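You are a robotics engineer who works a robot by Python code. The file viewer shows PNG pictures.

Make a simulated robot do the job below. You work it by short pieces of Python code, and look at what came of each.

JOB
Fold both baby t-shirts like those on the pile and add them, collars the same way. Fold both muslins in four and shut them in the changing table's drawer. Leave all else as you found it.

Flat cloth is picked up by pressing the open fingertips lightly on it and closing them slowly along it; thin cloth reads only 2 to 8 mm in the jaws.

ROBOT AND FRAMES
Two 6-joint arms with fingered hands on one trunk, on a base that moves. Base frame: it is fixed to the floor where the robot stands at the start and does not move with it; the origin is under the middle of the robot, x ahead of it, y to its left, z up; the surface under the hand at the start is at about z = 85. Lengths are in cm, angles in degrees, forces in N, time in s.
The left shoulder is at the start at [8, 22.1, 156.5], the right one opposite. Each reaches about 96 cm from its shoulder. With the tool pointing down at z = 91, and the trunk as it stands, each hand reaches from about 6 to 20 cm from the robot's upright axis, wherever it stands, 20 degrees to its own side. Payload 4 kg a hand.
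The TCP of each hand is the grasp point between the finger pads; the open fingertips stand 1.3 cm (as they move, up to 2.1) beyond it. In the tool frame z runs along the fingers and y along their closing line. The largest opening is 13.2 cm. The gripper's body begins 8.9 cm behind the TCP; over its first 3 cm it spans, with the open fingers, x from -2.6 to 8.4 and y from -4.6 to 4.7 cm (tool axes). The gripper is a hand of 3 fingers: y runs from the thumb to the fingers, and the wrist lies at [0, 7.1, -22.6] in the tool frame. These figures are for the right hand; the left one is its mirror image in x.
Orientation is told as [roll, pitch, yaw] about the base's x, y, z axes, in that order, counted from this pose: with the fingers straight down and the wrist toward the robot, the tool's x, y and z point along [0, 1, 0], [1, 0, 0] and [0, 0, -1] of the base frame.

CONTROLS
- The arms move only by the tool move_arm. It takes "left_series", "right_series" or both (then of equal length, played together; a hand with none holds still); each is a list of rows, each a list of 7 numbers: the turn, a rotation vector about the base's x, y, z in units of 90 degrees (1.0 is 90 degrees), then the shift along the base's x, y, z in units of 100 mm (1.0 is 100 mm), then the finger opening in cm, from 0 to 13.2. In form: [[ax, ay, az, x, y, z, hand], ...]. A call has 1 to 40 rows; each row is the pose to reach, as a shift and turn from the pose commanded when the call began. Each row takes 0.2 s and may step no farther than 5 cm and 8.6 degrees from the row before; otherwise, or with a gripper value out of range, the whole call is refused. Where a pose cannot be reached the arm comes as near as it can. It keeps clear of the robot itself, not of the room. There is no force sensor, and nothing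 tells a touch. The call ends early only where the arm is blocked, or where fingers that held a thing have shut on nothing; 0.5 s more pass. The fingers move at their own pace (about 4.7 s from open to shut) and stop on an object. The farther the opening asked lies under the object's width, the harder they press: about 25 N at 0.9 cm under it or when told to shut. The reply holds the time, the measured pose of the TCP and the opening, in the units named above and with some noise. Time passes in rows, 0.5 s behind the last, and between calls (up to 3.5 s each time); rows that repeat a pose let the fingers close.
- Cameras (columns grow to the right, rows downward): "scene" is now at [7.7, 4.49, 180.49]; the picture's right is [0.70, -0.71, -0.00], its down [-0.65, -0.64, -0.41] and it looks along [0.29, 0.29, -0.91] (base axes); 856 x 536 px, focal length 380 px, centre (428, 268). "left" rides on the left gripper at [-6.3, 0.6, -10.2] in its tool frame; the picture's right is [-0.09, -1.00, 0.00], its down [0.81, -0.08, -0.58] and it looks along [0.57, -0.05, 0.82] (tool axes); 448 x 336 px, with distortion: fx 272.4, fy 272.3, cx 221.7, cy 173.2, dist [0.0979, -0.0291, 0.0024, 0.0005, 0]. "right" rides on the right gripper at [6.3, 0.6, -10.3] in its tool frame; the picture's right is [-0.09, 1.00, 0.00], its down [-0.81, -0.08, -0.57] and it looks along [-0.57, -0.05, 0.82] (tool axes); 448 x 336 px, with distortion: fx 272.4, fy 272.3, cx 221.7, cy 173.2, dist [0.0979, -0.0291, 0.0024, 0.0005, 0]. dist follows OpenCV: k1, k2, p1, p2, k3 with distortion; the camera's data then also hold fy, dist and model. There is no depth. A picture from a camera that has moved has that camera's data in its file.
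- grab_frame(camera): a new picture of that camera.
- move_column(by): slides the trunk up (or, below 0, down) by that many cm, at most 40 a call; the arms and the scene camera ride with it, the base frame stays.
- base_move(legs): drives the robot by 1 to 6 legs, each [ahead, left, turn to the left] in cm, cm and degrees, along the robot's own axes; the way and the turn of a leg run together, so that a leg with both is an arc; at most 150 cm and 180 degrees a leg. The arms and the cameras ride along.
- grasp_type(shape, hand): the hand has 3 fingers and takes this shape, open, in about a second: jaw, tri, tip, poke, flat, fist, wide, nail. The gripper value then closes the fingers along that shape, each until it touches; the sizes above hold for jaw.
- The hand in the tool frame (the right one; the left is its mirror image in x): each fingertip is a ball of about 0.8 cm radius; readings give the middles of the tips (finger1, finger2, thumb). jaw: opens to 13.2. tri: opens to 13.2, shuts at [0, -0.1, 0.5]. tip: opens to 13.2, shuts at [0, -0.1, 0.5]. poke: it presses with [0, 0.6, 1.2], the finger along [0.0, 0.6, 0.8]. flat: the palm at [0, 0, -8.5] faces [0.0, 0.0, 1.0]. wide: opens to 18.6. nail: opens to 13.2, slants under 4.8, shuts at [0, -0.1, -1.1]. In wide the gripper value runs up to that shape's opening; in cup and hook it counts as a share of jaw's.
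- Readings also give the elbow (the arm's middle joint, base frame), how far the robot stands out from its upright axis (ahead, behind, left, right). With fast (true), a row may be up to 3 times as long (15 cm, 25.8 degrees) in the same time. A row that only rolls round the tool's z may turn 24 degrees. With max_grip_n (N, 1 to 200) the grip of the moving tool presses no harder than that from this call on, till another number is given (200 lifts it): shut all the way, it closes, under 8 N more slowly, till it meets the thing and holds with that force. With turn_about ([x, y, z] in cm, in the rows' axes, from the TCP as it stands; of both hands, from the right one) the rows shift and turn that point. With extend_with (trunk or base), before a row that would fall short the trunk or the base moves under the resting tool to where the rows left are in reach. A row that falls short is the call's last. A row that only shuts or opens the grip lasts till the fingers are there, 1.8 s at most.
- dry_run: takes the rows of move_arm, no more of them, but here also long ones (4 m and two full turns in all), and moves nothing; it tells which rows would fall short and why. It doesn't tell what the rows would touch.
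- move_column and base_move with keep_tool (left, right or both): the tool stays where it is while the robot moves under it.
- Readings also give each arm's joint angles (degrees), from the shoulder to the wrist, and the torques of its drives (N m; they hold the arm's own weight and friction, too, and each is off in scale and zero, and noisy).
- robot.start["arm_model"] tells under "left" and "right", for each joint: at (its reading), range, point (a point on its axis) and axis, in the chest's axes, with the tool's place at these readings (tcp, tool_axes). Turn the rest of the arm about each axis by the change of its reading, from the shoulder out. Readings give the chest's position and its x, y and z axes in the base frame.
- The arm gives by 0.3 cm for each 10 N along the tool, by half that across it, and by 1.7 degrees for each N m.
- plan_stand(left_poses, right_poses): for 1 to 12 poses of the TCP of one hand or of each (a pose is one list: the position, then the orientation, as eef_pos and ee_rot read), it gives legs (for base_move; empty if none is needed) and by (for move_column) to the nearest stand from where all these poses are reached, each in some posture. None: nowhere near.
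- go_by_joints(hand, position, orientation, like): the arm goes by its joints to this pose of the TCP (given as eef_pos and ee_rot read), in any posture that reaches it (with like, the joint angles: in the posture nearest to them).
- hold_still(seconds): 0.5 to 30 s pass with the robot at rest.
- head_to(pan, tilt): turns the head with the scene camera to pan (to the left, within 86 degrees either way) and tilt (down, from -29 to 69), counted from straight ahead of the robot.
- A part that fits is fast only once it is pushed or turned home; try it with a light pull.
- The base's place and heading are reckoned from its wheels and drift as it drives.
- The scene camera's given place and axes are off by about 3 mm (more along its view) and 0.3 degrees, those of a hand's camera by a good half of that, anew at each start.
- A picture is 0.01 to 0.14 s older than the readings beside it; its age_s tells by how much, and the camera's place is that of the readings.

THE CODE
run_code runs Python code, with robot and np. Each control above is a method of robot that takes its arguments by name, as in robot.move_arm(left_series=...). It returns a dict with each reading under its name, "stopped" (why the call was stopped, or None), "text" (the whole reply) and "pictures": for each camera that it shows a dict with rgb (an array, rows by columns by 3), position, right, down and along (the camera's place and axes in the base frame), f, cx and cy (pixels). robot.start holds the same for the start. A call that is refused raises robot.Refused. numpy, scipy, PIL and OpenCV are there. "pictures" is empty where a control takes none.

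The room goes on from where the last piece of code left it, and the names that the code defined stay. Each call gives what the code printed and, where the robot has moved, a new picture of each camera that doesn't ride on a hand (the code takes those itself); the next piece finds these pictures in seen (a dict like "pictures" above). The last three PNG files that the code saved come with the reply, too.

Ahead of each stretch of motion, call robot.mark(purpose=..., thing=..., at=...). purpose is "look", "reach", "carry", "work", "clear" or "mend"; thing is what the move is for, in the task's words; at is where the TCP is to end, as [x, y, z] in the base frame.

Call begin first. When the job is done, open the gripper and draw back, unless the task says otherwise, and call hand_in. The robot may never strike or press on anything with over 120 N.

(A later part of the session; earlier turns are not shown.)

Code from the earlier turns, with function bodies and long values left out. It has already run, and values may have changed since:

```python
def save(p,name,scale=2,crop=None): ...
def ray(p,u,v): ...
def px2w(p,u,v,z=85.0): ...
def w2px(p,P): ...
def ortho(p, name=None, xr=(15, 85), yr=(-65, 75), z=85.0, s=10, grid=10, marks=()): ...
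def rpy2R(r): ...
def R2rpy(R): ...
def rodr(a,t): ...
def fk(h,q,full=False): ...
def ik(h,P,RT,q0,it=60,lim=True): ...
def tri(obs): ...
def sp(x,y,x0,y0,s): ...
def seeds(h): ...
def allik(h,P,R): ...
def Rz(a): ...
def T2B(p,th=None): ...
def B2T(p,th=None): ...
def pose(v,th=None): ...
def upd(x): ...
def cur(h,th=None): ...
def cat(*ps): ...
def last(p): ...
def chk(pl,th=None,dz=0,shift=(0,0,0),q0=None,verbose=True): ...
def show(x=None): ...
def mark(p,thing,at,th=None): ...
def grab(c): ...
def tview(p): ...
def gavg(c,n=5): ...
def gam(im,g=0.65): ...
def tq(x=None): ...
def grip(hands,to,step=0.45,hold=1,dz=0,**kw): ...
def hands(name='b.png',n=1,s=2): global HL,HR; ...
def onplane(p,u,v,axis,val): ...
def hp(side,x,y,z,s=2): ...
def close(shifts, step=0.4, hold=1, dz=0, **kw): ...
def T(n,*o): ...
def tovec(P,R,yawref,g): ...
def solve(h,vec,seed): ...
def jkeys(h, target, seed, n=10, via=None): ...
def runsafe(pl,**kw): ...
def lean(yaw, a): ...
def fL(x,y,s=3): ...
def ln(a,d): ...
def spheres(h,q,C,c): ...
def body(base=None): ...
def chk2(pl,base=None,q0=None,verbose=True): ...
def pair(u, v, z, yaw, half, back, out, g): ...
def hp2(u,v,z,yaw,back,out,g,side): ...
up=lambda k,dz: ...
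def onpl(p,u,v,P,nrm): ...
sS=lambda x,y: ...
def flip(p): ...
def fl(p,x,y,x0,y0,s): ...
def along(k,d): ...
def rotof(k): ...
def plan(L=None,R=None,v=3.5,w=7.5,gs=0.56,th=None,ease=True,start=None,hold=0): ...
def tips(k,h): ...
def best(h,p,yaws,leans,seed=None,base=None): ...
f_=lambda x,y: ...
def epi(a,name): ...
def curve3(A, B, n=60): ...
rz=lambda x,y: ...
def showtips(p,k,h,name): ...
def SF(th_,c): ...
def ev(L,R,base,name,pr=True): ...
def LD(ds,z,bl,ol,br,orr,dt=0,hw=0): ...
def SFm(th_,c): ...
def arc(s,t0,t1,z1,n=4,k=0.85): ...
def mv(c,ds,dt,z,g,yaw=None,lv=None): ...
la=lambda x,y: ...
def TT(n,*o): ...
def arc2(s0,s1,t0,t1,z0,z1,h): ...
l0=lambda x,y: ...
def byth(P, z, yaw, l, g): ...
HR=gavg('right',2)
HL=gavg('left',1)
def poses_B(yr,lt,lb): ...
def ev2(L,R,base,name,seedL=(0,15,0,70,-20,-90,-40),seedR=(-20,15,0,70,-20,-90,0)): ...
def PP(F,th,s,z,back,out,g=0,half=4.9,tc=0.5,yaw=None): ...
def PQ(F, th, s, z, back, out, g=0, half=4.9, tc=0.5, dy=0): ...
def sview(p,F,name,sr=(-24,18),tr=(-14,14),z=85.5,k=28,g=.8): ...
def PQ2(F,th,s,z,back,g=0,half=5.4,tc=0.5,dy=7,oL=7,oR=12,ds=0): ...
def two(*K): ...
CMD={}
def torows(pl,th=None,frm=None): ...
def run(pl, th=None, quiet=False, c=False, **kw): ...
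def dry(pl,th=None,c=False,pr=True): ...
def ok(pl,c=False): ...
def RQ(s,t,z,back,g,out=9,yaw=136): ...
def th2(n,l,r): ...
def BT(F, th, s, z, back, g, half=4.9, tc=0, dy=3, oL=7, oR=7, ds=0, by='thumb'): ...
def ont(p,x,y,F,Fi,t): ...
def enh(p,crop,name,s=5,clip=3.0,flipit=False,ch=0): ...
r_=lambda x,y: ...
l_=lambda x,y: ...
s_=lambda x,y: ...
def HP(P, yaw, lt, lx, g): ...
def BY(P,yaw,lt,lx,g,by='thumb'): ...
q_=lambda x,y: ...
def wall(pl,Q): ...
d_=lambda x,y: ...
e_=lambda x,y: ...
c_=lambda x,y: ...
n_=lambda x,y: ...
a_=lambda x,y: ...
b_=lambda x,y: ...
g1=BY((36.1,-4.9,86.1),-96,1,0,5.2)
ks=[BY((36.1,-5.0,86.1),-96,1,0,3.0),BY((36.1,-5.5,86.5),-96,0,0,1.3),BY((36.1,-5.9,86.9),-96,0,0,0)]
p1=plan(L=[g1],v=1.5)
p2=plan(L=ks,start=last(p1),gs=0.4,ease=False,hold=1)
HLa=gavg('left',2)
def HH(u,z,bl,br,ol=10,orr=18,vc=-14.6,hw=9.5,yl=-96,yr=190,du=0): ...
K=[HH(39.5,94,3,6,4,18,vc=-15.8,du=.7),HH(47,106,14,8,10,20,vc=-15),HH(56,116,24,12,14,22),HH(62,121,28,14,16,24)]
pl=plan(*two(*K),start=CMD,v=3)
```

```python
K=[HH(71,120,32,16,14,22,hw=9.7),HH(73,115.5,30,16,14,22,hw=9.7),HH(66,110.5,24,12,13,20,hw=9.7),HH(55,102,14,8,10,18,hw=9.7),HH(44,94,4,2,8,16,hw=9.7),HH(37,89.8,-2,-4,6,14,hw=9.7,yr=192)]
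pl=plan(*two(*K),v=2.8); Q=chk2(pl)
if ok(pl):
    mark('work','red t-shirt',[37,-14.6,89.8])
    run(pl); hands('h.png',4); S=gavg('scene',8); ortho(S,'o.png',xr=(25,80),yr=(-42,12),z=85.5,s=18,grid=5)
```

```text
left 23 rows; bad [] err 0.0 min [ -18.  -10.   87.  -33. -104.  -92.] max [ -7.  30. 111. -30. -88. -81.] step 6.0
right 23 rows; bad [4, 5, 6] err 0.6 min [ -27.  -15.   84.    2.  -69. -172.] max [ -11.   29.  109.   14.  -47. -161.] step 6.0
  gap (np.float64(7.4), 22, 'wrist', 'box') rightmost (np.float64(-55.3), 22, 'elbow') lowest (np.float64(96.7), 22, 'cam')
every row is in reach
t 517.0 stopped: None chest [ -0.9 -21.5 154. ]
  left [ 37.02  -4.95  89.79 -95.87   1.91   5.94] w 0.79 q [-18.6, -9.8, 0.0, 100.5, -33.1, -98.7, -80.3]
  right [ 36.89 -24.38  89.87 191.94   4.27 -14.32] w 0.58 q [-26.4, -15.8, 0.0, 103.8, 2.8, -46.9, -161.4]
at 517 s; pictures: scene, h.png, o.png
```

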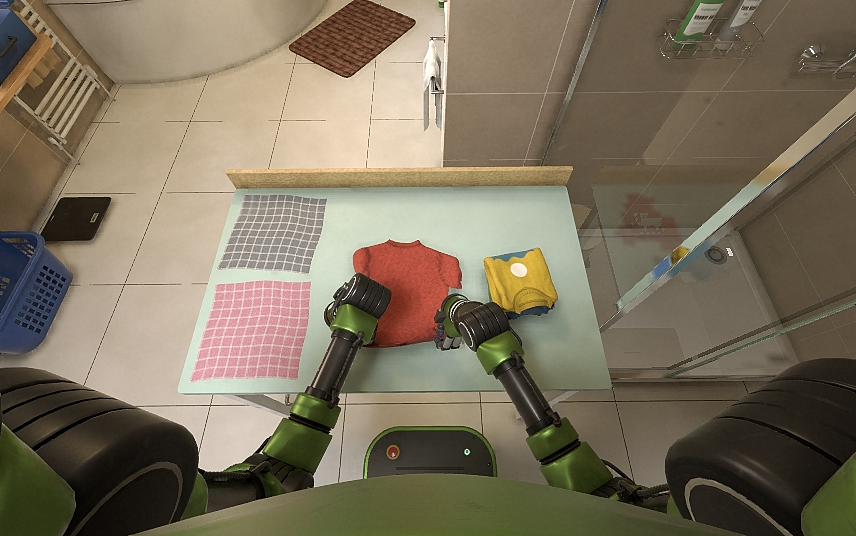

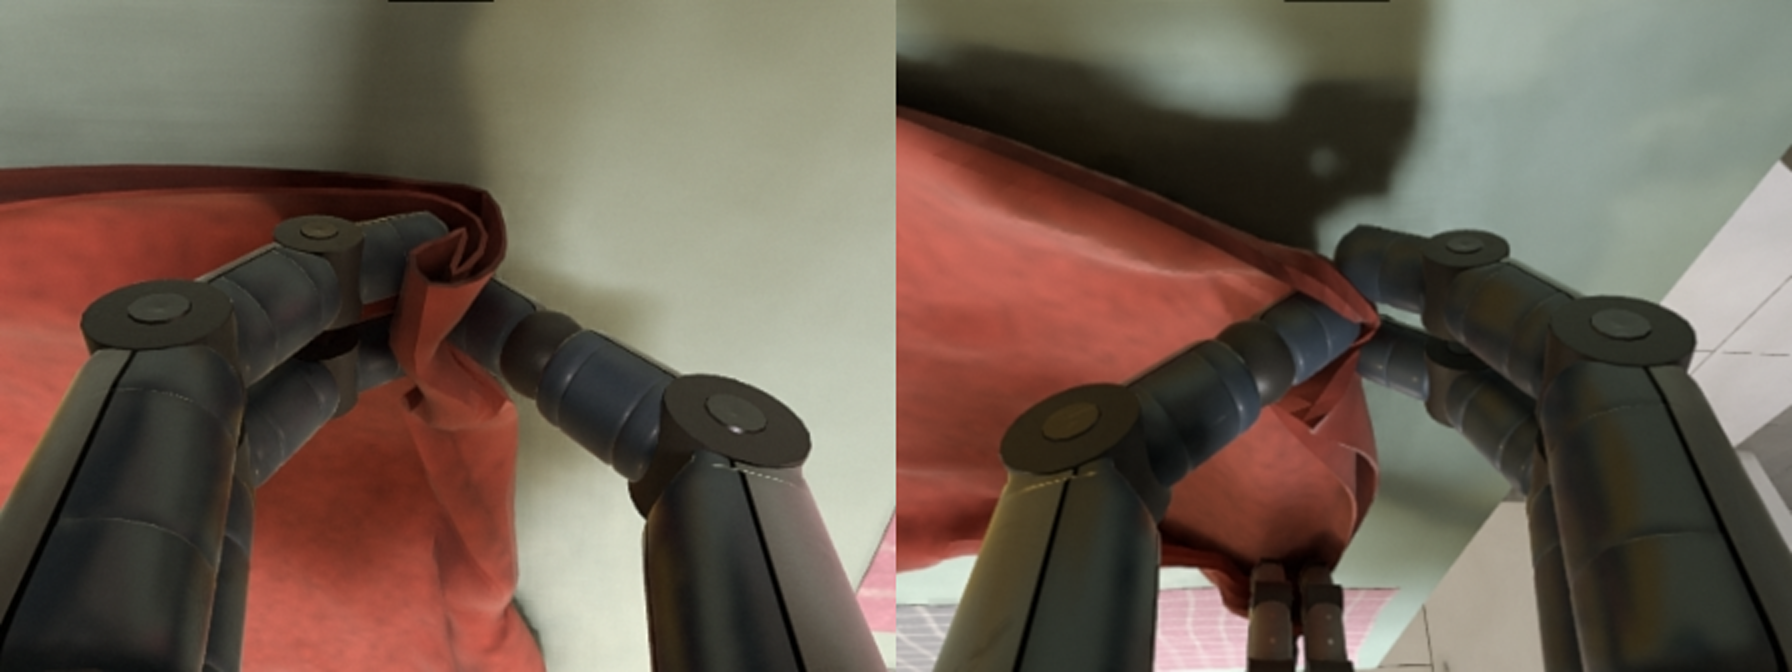

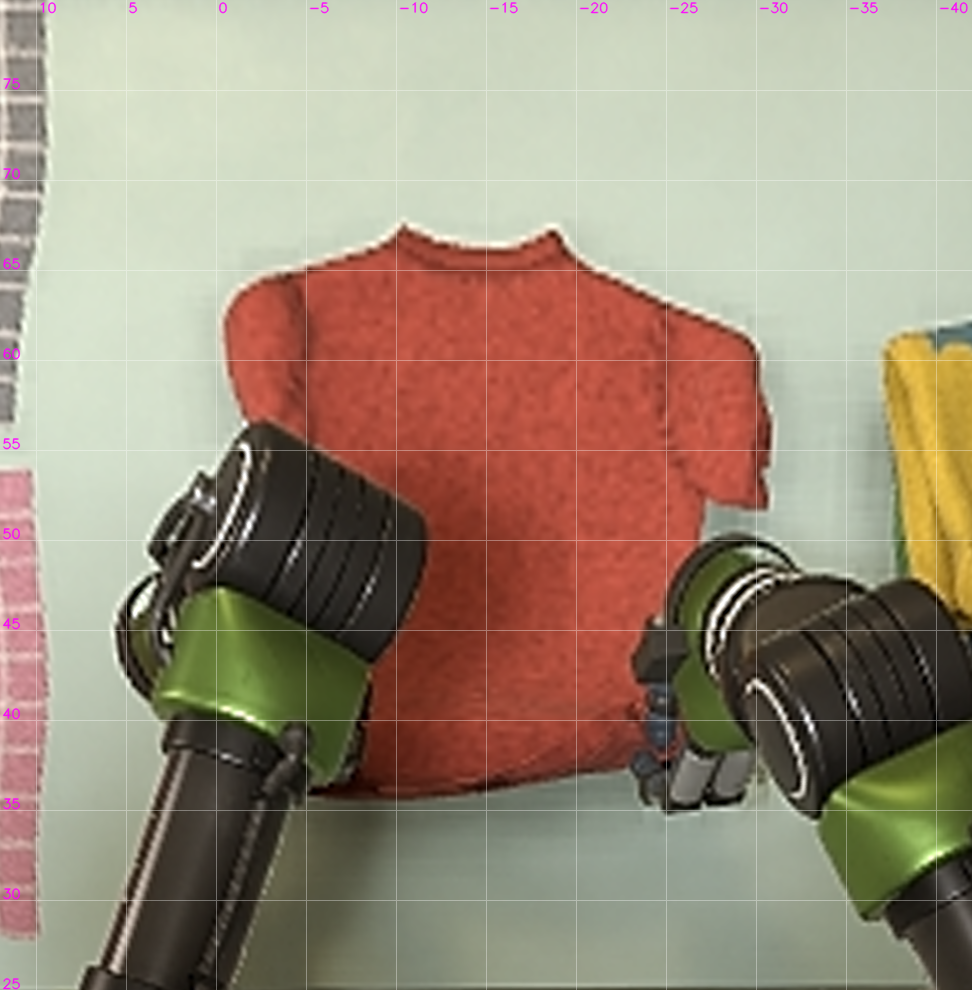

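```python
rf,rfi=SFm(0,(51,-14.3))
L1=[[36.2,-5.6,88.4,-94,0,6,0],[36.0,-7.3,87.4,-92,0,4,0]]
R1=[[36.2,-24.4,88.2,198,2,-12,0],[36.0,-24.4,87.1,201,0,-10,0]]
p1=plan(L1,R1,v=1.3,w=4)
tl=tips(L1[-1][:6]+[.4],'left')[2]; tr=tips(R1[-1][:6]+[.3],'right')[2]; print(tl,tr)
L2=[BY(tl+[0,-0.9,0.3],-92,6,0,1.8),BY(tl+[0,-2.6,0.5],-92,10,0,2.8),BY(tl+[0,-4.4,0.4],-92,10,0,3.0)]
R2=[BY(tr+[-0.3,-0.3,0.2],201,2,9,1.8),BY(tr+[-1.6,-1.3,0.2],200,6,8,2.8),BY(tr+[-3.2,-2.6,0.2],198,8,8,3.0)]
p2=plan(L2,R2,start=last(p1),v=1.2,gs=0.56,ease=False)
pl=cat(p1,p2); chk2(pl)
if ok(pl):
    mark('work','red t-shirt',L2[-1])
    run(pl); hands('h.png',4); S=gavg('scene',8); ortho(S,'o.png',xr=(25,80),yr=(-42,12),z=85.5,s=18,grid=5)
```

```text
[36.  -6.3 86.9] [ 36.9 -24.   86.8]
left 13 rows; bad [] err 0.0 min [ -29.  -11.   95.  -33. -102.  -79.] max [-18.  -7. 100. -27. -97. -65.] step 3.0
right 13 rows; bad [] err 0.0 min [ -30.  -19.  100.    1.  -53. -170.] max [ -27.  -16.  104.    3.  -38. -163.] step 3.0
  gap (np.float64(3.1), 12, 'wrist', 'wrist') rightmost (np.float64(-56.5), 12, 'elbow') lowest (np.float64(94.6), 4, 'palm')
every row is in reach
t 520.3 stopped: None chest [ -0.9 -21.6 154. ]
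  left [ 35.89 -12.99  88.14 -92.18   0.18   9.9 ] w 2.88 q [-29.9, -7.3, 0.0, 95.8, -27.0, -102.0, -64.6]
  right [ 31.63 -27.36  87.73 198.48   9.69  -4.94] w 2.95 q [-29.1, -19.4, 0.0, 104.8, 0.7, -52.3, -167.0]
at 520 s; pictures: scene, h.png, o.png
```

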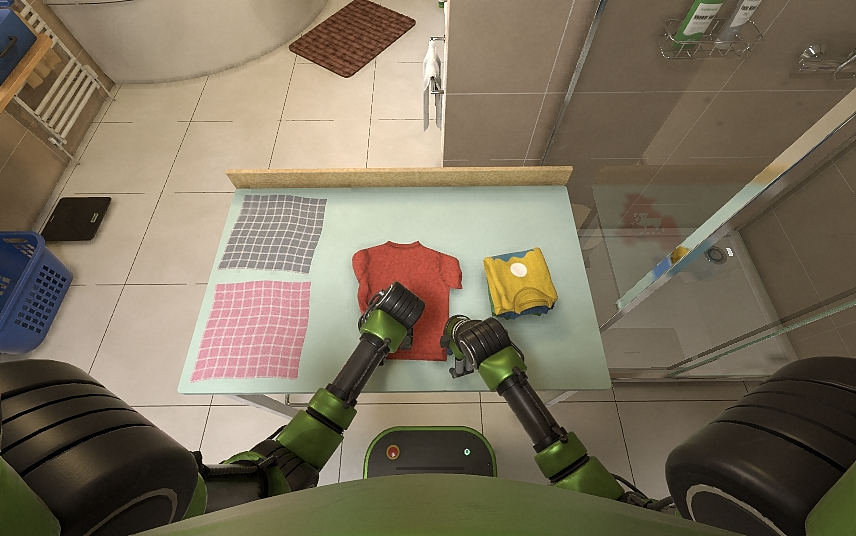

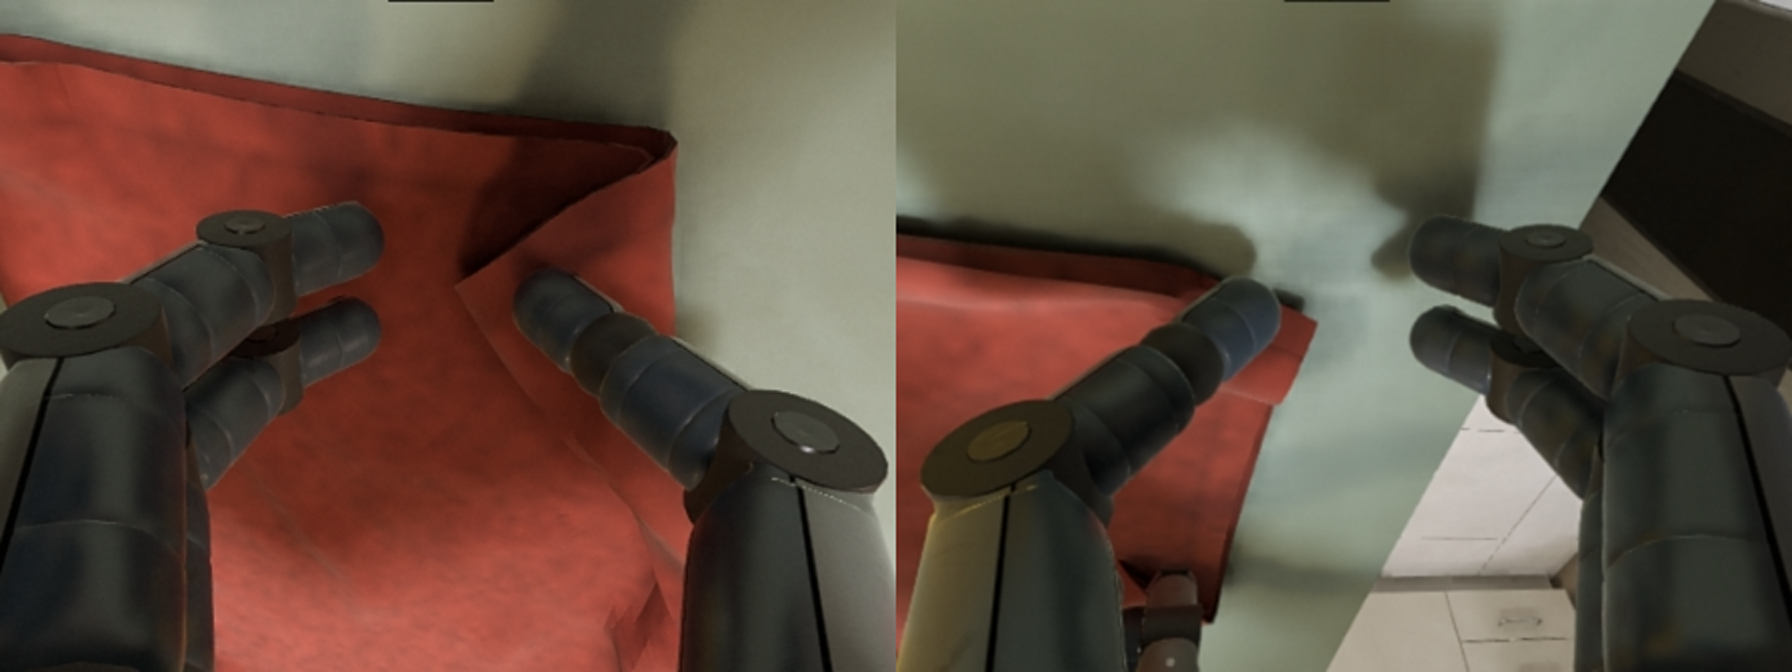

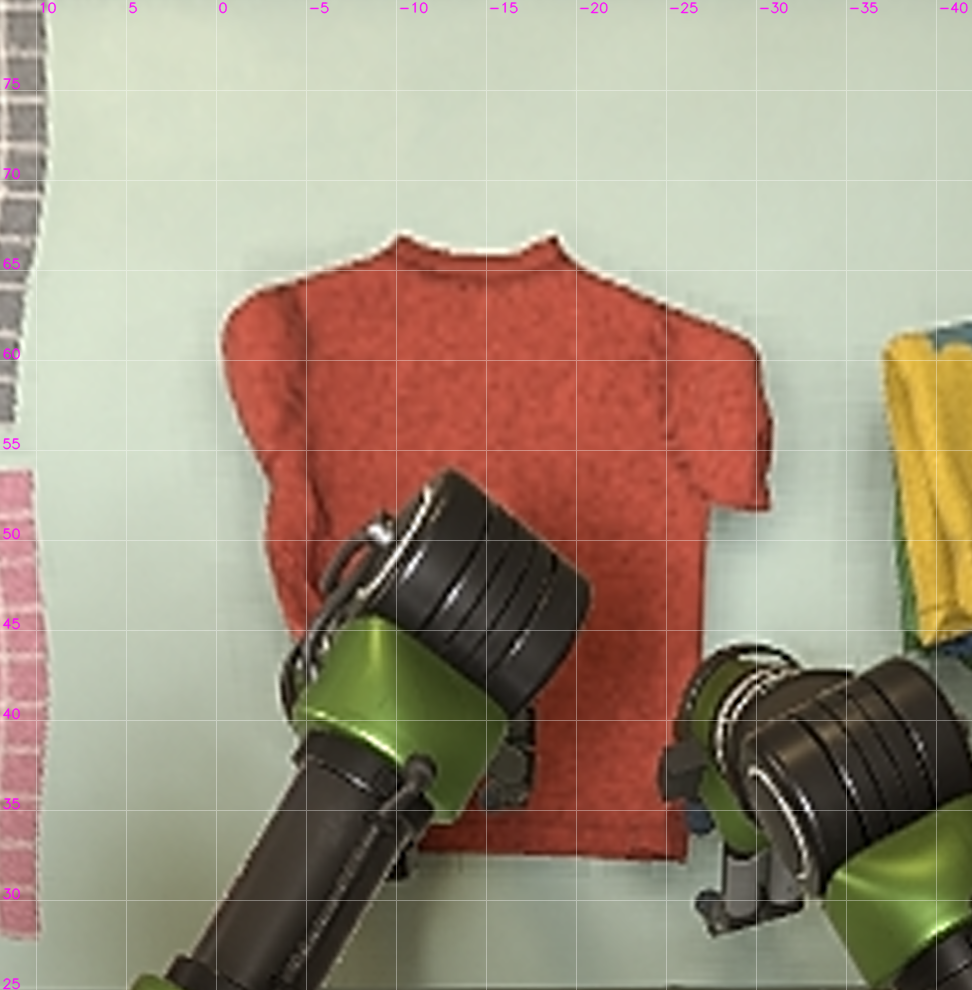

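```python
import inspect
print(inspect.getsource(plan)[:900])
show()
S=gavg('scene',6); save(S,'s.png',2)
sview(S,rf,'o.png',(-24,22),(-24,24),85.4,22)
hands('h.png',4)
```

```text
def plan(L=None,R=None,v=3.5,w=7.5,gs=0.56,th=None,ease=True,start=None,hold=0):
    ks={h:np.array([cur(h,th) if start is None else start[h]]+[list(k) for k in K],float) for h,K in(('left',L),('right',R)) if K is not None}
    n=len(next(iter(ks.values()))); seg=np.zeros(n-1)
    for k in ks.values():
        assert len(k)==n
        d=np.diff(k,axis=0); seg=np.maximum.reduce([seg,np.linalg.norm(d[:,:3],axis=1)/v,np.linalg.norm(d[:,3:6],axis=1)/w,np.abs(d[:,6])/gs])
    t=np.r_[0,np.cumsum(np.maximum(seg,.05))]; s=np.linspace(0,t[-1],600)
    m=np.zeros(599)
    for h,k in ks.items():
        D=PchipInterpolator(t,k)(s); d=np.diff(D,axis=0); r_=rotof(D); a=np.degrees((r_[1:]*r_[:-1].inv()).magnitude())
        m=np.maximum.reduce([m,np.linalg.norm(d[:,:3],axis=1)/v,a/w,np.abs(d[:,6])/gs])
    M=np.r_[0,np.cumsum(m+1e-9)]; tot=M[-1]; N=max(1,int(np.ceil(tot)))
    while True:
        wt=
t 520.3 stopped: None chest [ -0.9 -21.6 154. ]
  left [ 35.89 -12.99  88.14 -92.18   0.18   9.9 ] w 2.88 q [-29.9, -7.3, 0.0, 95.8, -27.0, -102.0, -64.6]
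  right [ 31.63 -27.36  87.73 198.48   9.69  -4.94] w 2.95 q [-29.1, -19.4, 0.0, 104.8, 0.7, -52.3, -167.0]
at 520 s; pictures: s.png, o.png, h.png
```

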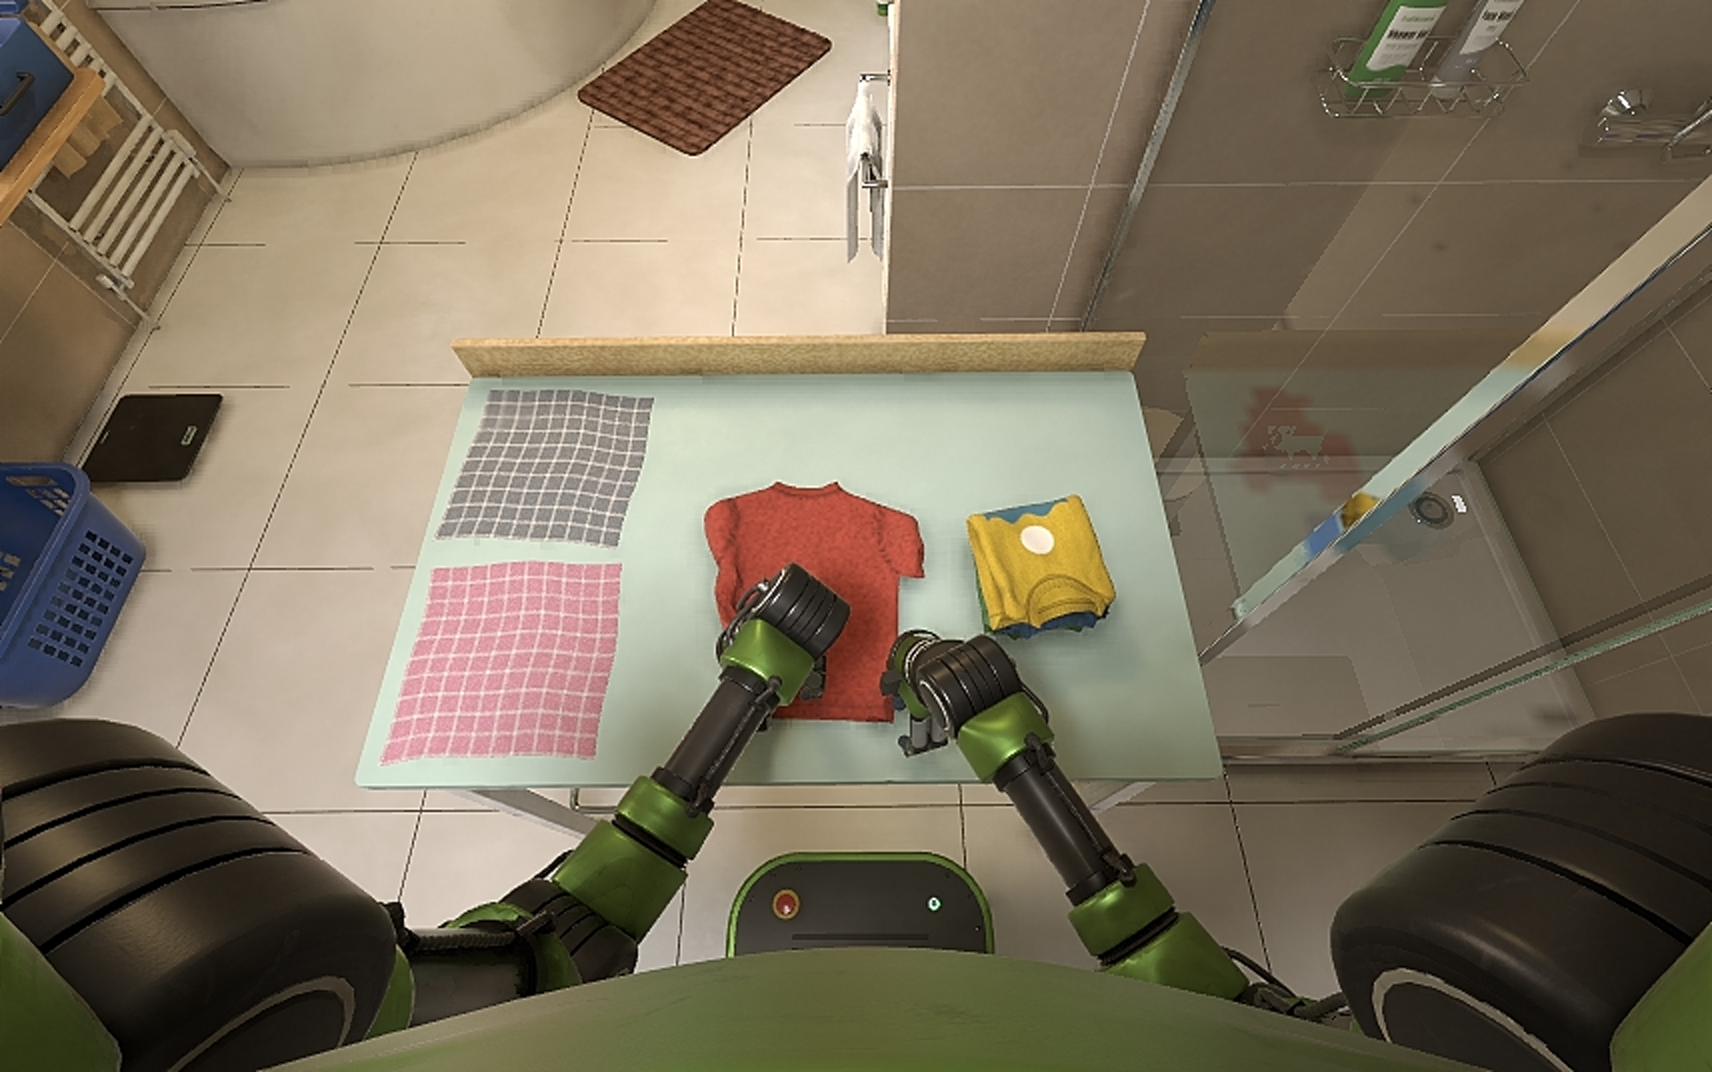

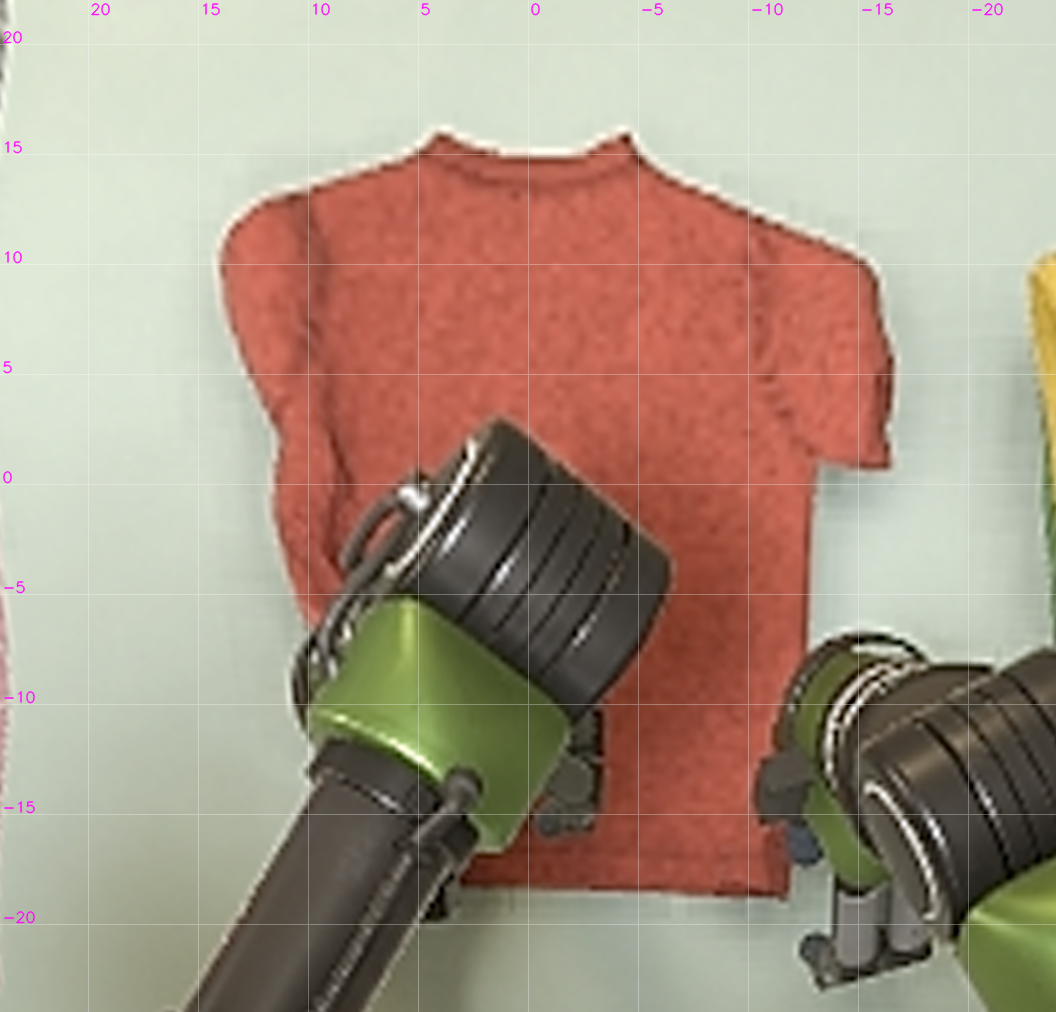

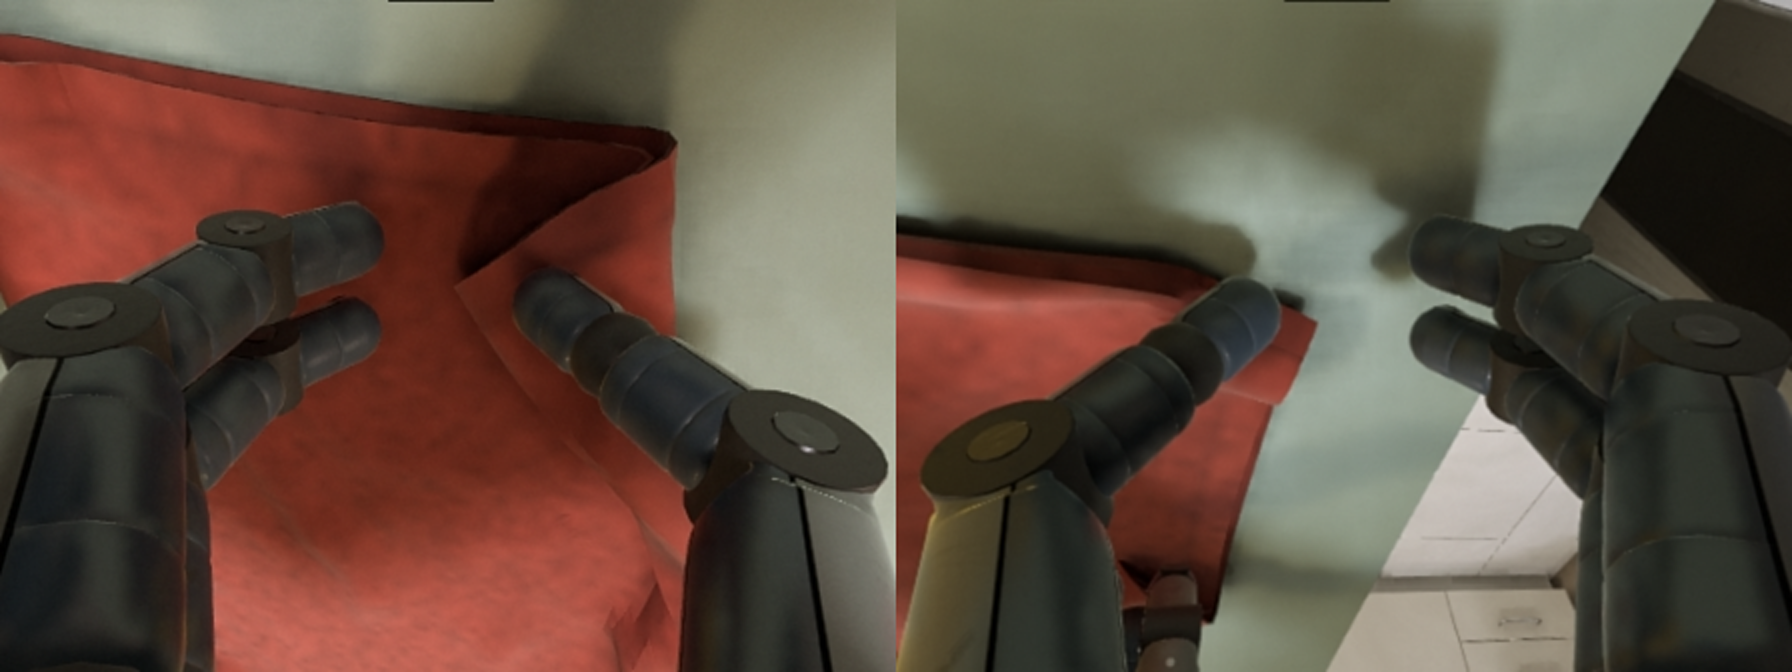

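```python
enh(HR,(0,80,260,336),'a.png',4)
for n,x,y in [('corner',1315,322),('hem2',1285,403),('hemlow',1272,406),('side a',900,232),('side b',1050,250),('side c',1190,272),('hem far',1215,620)]:
    print(n,hp('r',x,y,85.4),hp('r',x,y,86.0))
for n,x,y in [('flap tip',457,287),('fold',675,140),('hem',0,35),('hem',300,85),('fold2',672,330)]:
    print(n,hp('l',x,y,85.4),hp('l',x,y,86.5))
sview(HR,rf,'o.png',(-24,-5),(-18,8),85.4,45)
sview(HL,rf,'o2.png',(-24,0),(-14,14),85.6,40)
```

```text
corner [ 31.5 -25.3  85.4] [ 31.7 -25.7  86. ]
hem2 [ 31.8 -21.9  85.4] [ 31.9 -22.6  86. ]
hemlow [ 32.1 -21.8  85.4] [ 32.3 -22.4  86. ]
side a [ 40.6 -26.6  85.4] [ 40.3 -27.   86. ]
side b [ 37.9 -26.6  85.4] [ 37.7 -27.   86. ]
side c [ 34.9 -26.4  85.4] [ 34.9 -26.9  86. ]
hem far [32.4 -7.  85.4] [32.6 -8.4 86. ]
flap tip [ 36.7 -13.   85.4] [ 36.1 -12.9  86.5]
fold [32.5 -8.6 85.4] [32.2 -8.9 86.5]
hem [ 31.8 -24.   85.4] [ 31.6 -23.   86.5]
hem [ 32.1 -17.   85.4] [ 31.9 -16.5  86.5]
fold2 [37.1 -7.4 85.4] [36.5 -7.7 86.5]
at 520 s; pictures: a.png, o.png, o2.png
```

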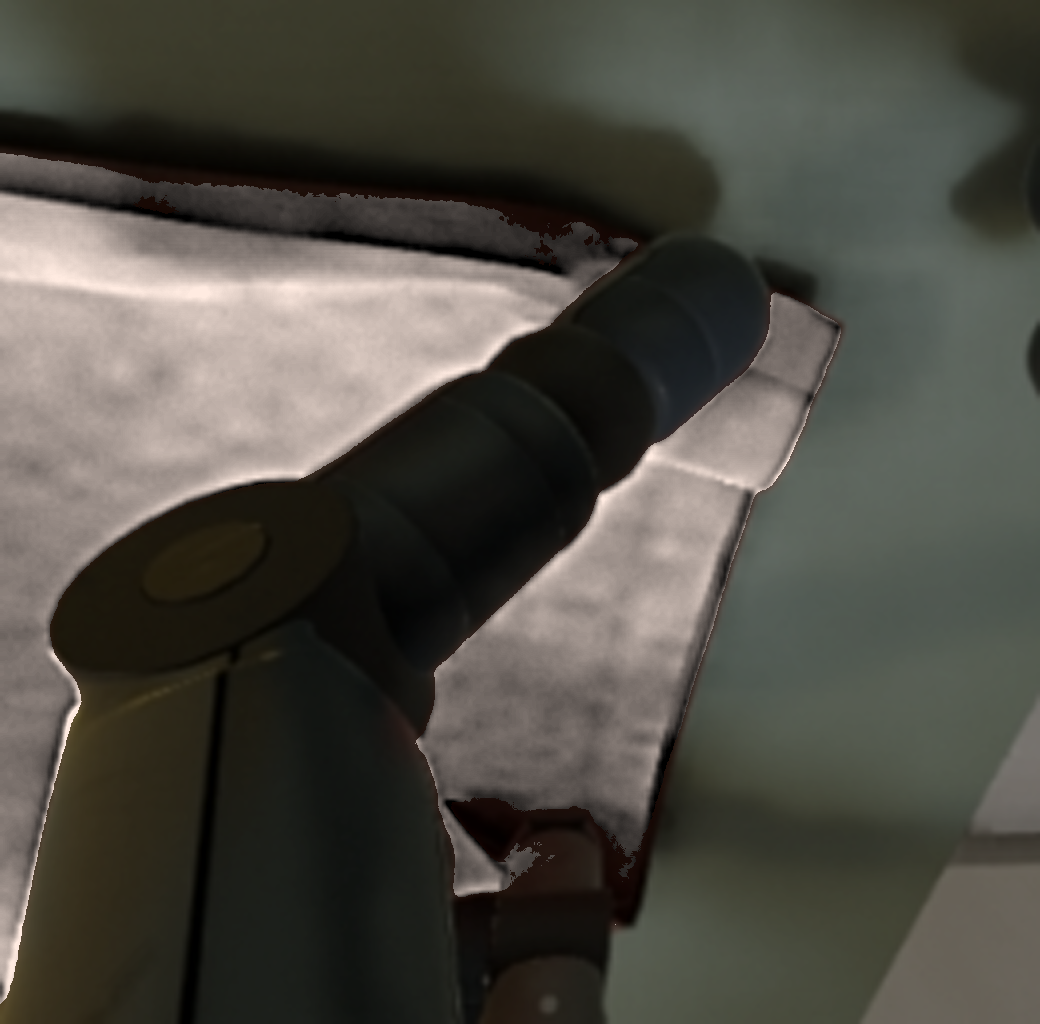

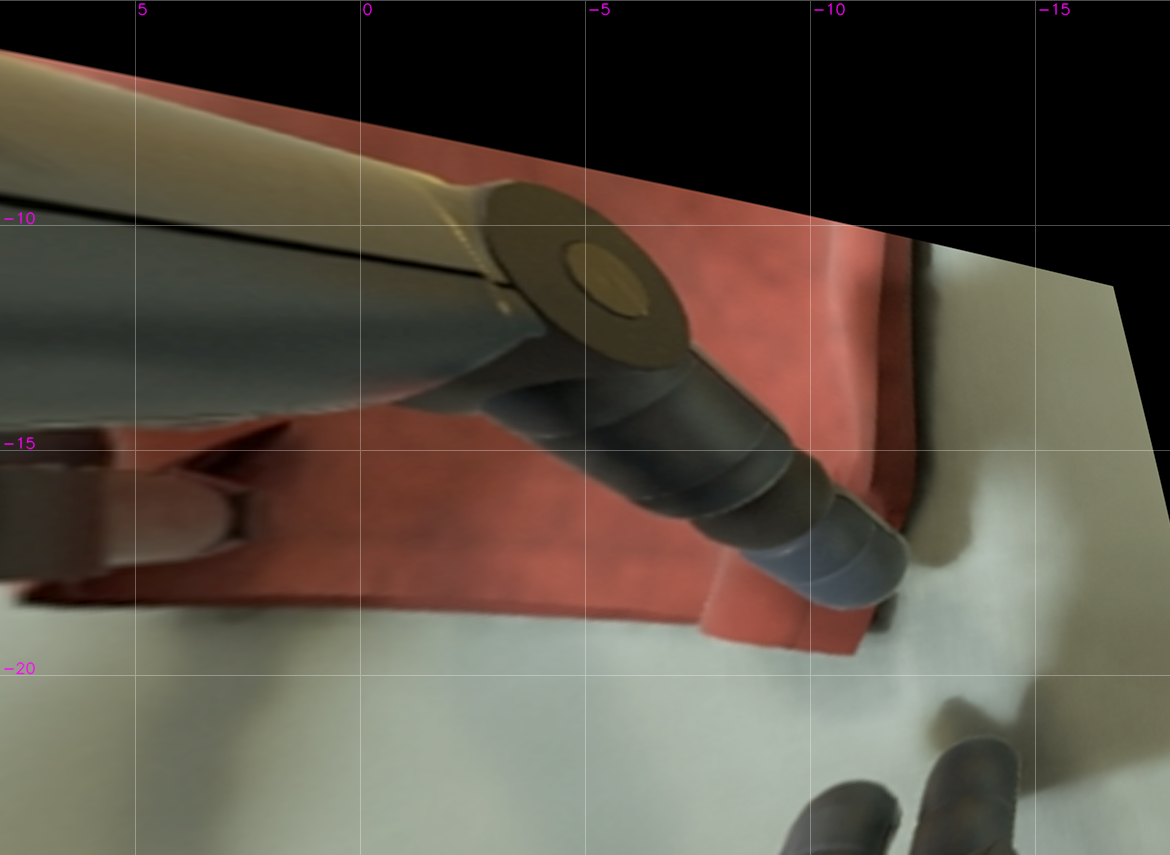

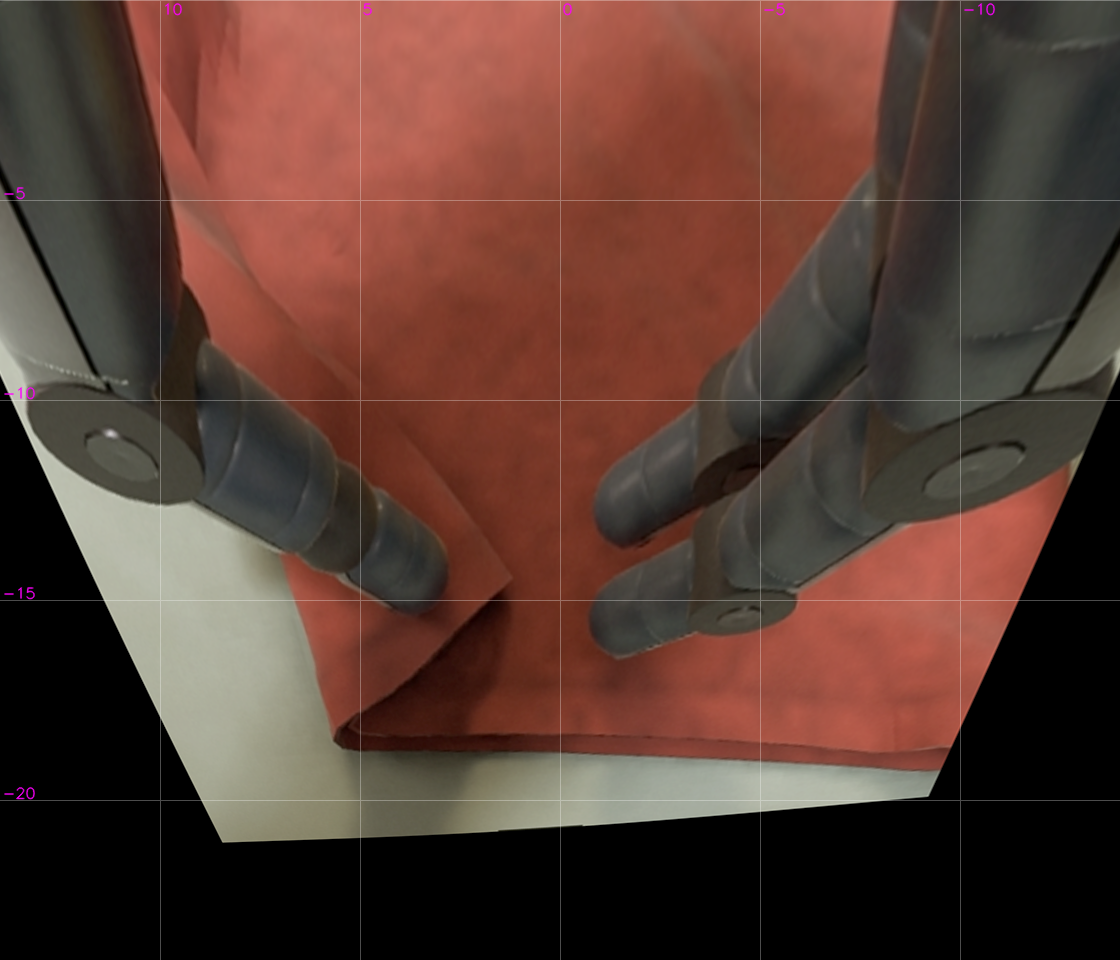

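```python
Lh=BY((59.0,0.4,89.6),-90,0,-6,3.6)
Rh=BY((35.2,-27.5,88.0),90,0,0,3.4)
cl=cur('left'); cr=cur('right')
L=[[39,-11.5,91.0,-92,0,8,3.0],[50,-5,92,-91,-4,3,3.3],Lh]
R=[[32.3,-27.2,89.2,170,7,-4,3.1],[34,-26,89.2,130,3,-2,3.3],Rh]
pl=plan(L,R,v=3.0,w=8)
Q=chk2(pl); print(ok(pl))
# the folds themselves
Lf=[BY((59,0.4,86.2),-90,0,-6,3.6),HP((59,-3.6,86.3),-90,0,-6,0),HP((59,-7,91),-90,8,-6,0),HP((59,-11,87.5),-90,15,-6,0),BY((59,-15,87.6),-90,15,-6,3)]
Rf=[BY((35.2,-27.5,86.1),90,0,0,3.4),HP((35.2,-23.2,86.2),90,0,0,0),HP((35.2,-21.6,88),90,6,0,0),HP((35.2,-20,87),90,12,0,0),BY((35.2,-16.5,87.3),90,12,0,3)]
ev2(Lf,Rf,(0,0,0,0),'fold',Q['left'][-1],Q['right'][-1]);
```

```text
left 16 rows; bad [] err 0.0 min [ -29.   -7.   61.  -40. -105.  -78.] max [-11.  22.  97. -27. -87. -66.] step 5.0
right 16 rows; bad [] err 0.0 min [ -44.  -19.   86.  -37. -113. -161.] max [-30.   1. 106.  -3. -53. -53.] step 12.0
  gap (np.float64(2.8), 15, 'fore', 'wrist') rightmost (np.float64(-56.9), 1, 'elbow') lowest (np.float64(95.5), 0, 'palm')
every row is in reach
True
fold errL [0.0, 0.0, 0.0, 0.0, 0.0] errR [0.0, 0.0, 0.0, 0.0, 0.0]
    gap [(3.2, 'for', 'wri'), (1.5, 'for', 'wri'), (1.3, 'for', 'wri'), (1.2, 'for', 'wri'), (-5.7, 'for', 'wri')]
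    j6 [-81. -81. -88. -81. -84.] [-110. -110. -110. -105. -108.] j7 [-68. -67. -73. -70. -64.] [-52. -49. -51. -50. -44.]
at 520 s; pictures: scene
```

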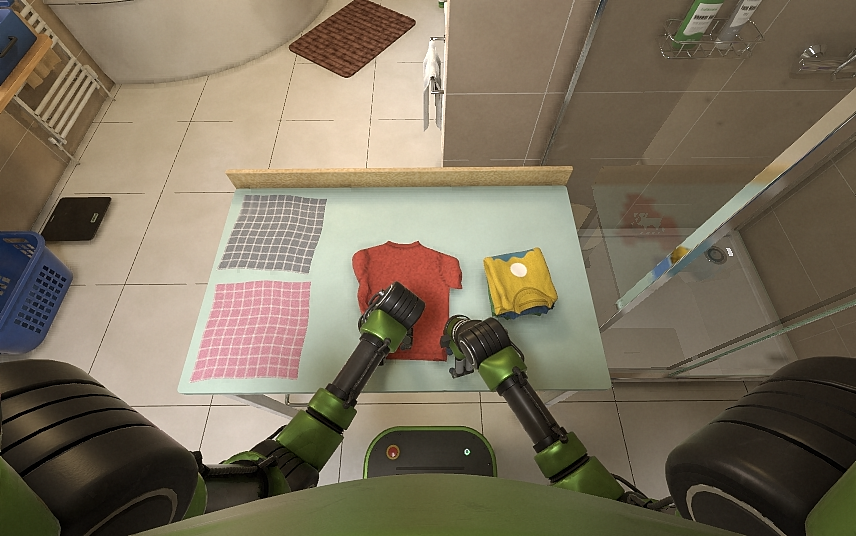

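```python
Rh=BY((35.2,-27.5,88.0),90,3,0,3.4)
R=[[32.3,-27.2,89.2,170,7,-4,3.1],[34,-26,89.2,130,3,-3,3.3],Rh]
pl=plan(L,R,v=3.0,w=8)
Q=chk2(pl)
if ok(pl):
    mark('reach','red t-shirt: right hem corner and left sleeve',Rh)
    run(pl)
    hands('h.png',4)
    S=gavg('scene',5); sview(S,rf,'o.png',(-24,22),(-24,24),85.4,22)
```

```text
left 16 rows; bad [] err 0.0 min [ -29.   -7.   61.  -40. -105.  -78.] max [-11.  22.  97. -27. -87. -66.] step 5.0
right 16 rows; bad [] err 0.0 min [ -43.  -19.   88.  -36. -111. -161.] max [-30.  -0. 106.  -3. -53. -54.] step 12.0
  gap (np.float64(2.8), 1, 'wrist', 'wrist') rightmost (np.float64(-56.9), 1, 'elbow') lowest (np.float64(95.5), 0, 'palm')
every row is in reach
t 523.8 stopped: None chest [ -0.7 -21.5 154. ]
  left [ 58.98  -2.16  89.96 -90.19  -5.5    0.32] w 3.38 q [-11.0, 21.0, 0.0, 62.3, -40.0, -87.5, -73.8]
  right [ 35.16 -24.98  88.5   89.9   -0.11  -3.1 ] w 3.28 q [-41.3, -1.0, 0.0, 89.1, -29.2, -111.5, -53.8]
at 524 s; pictures: scene, h.png, o.png
```

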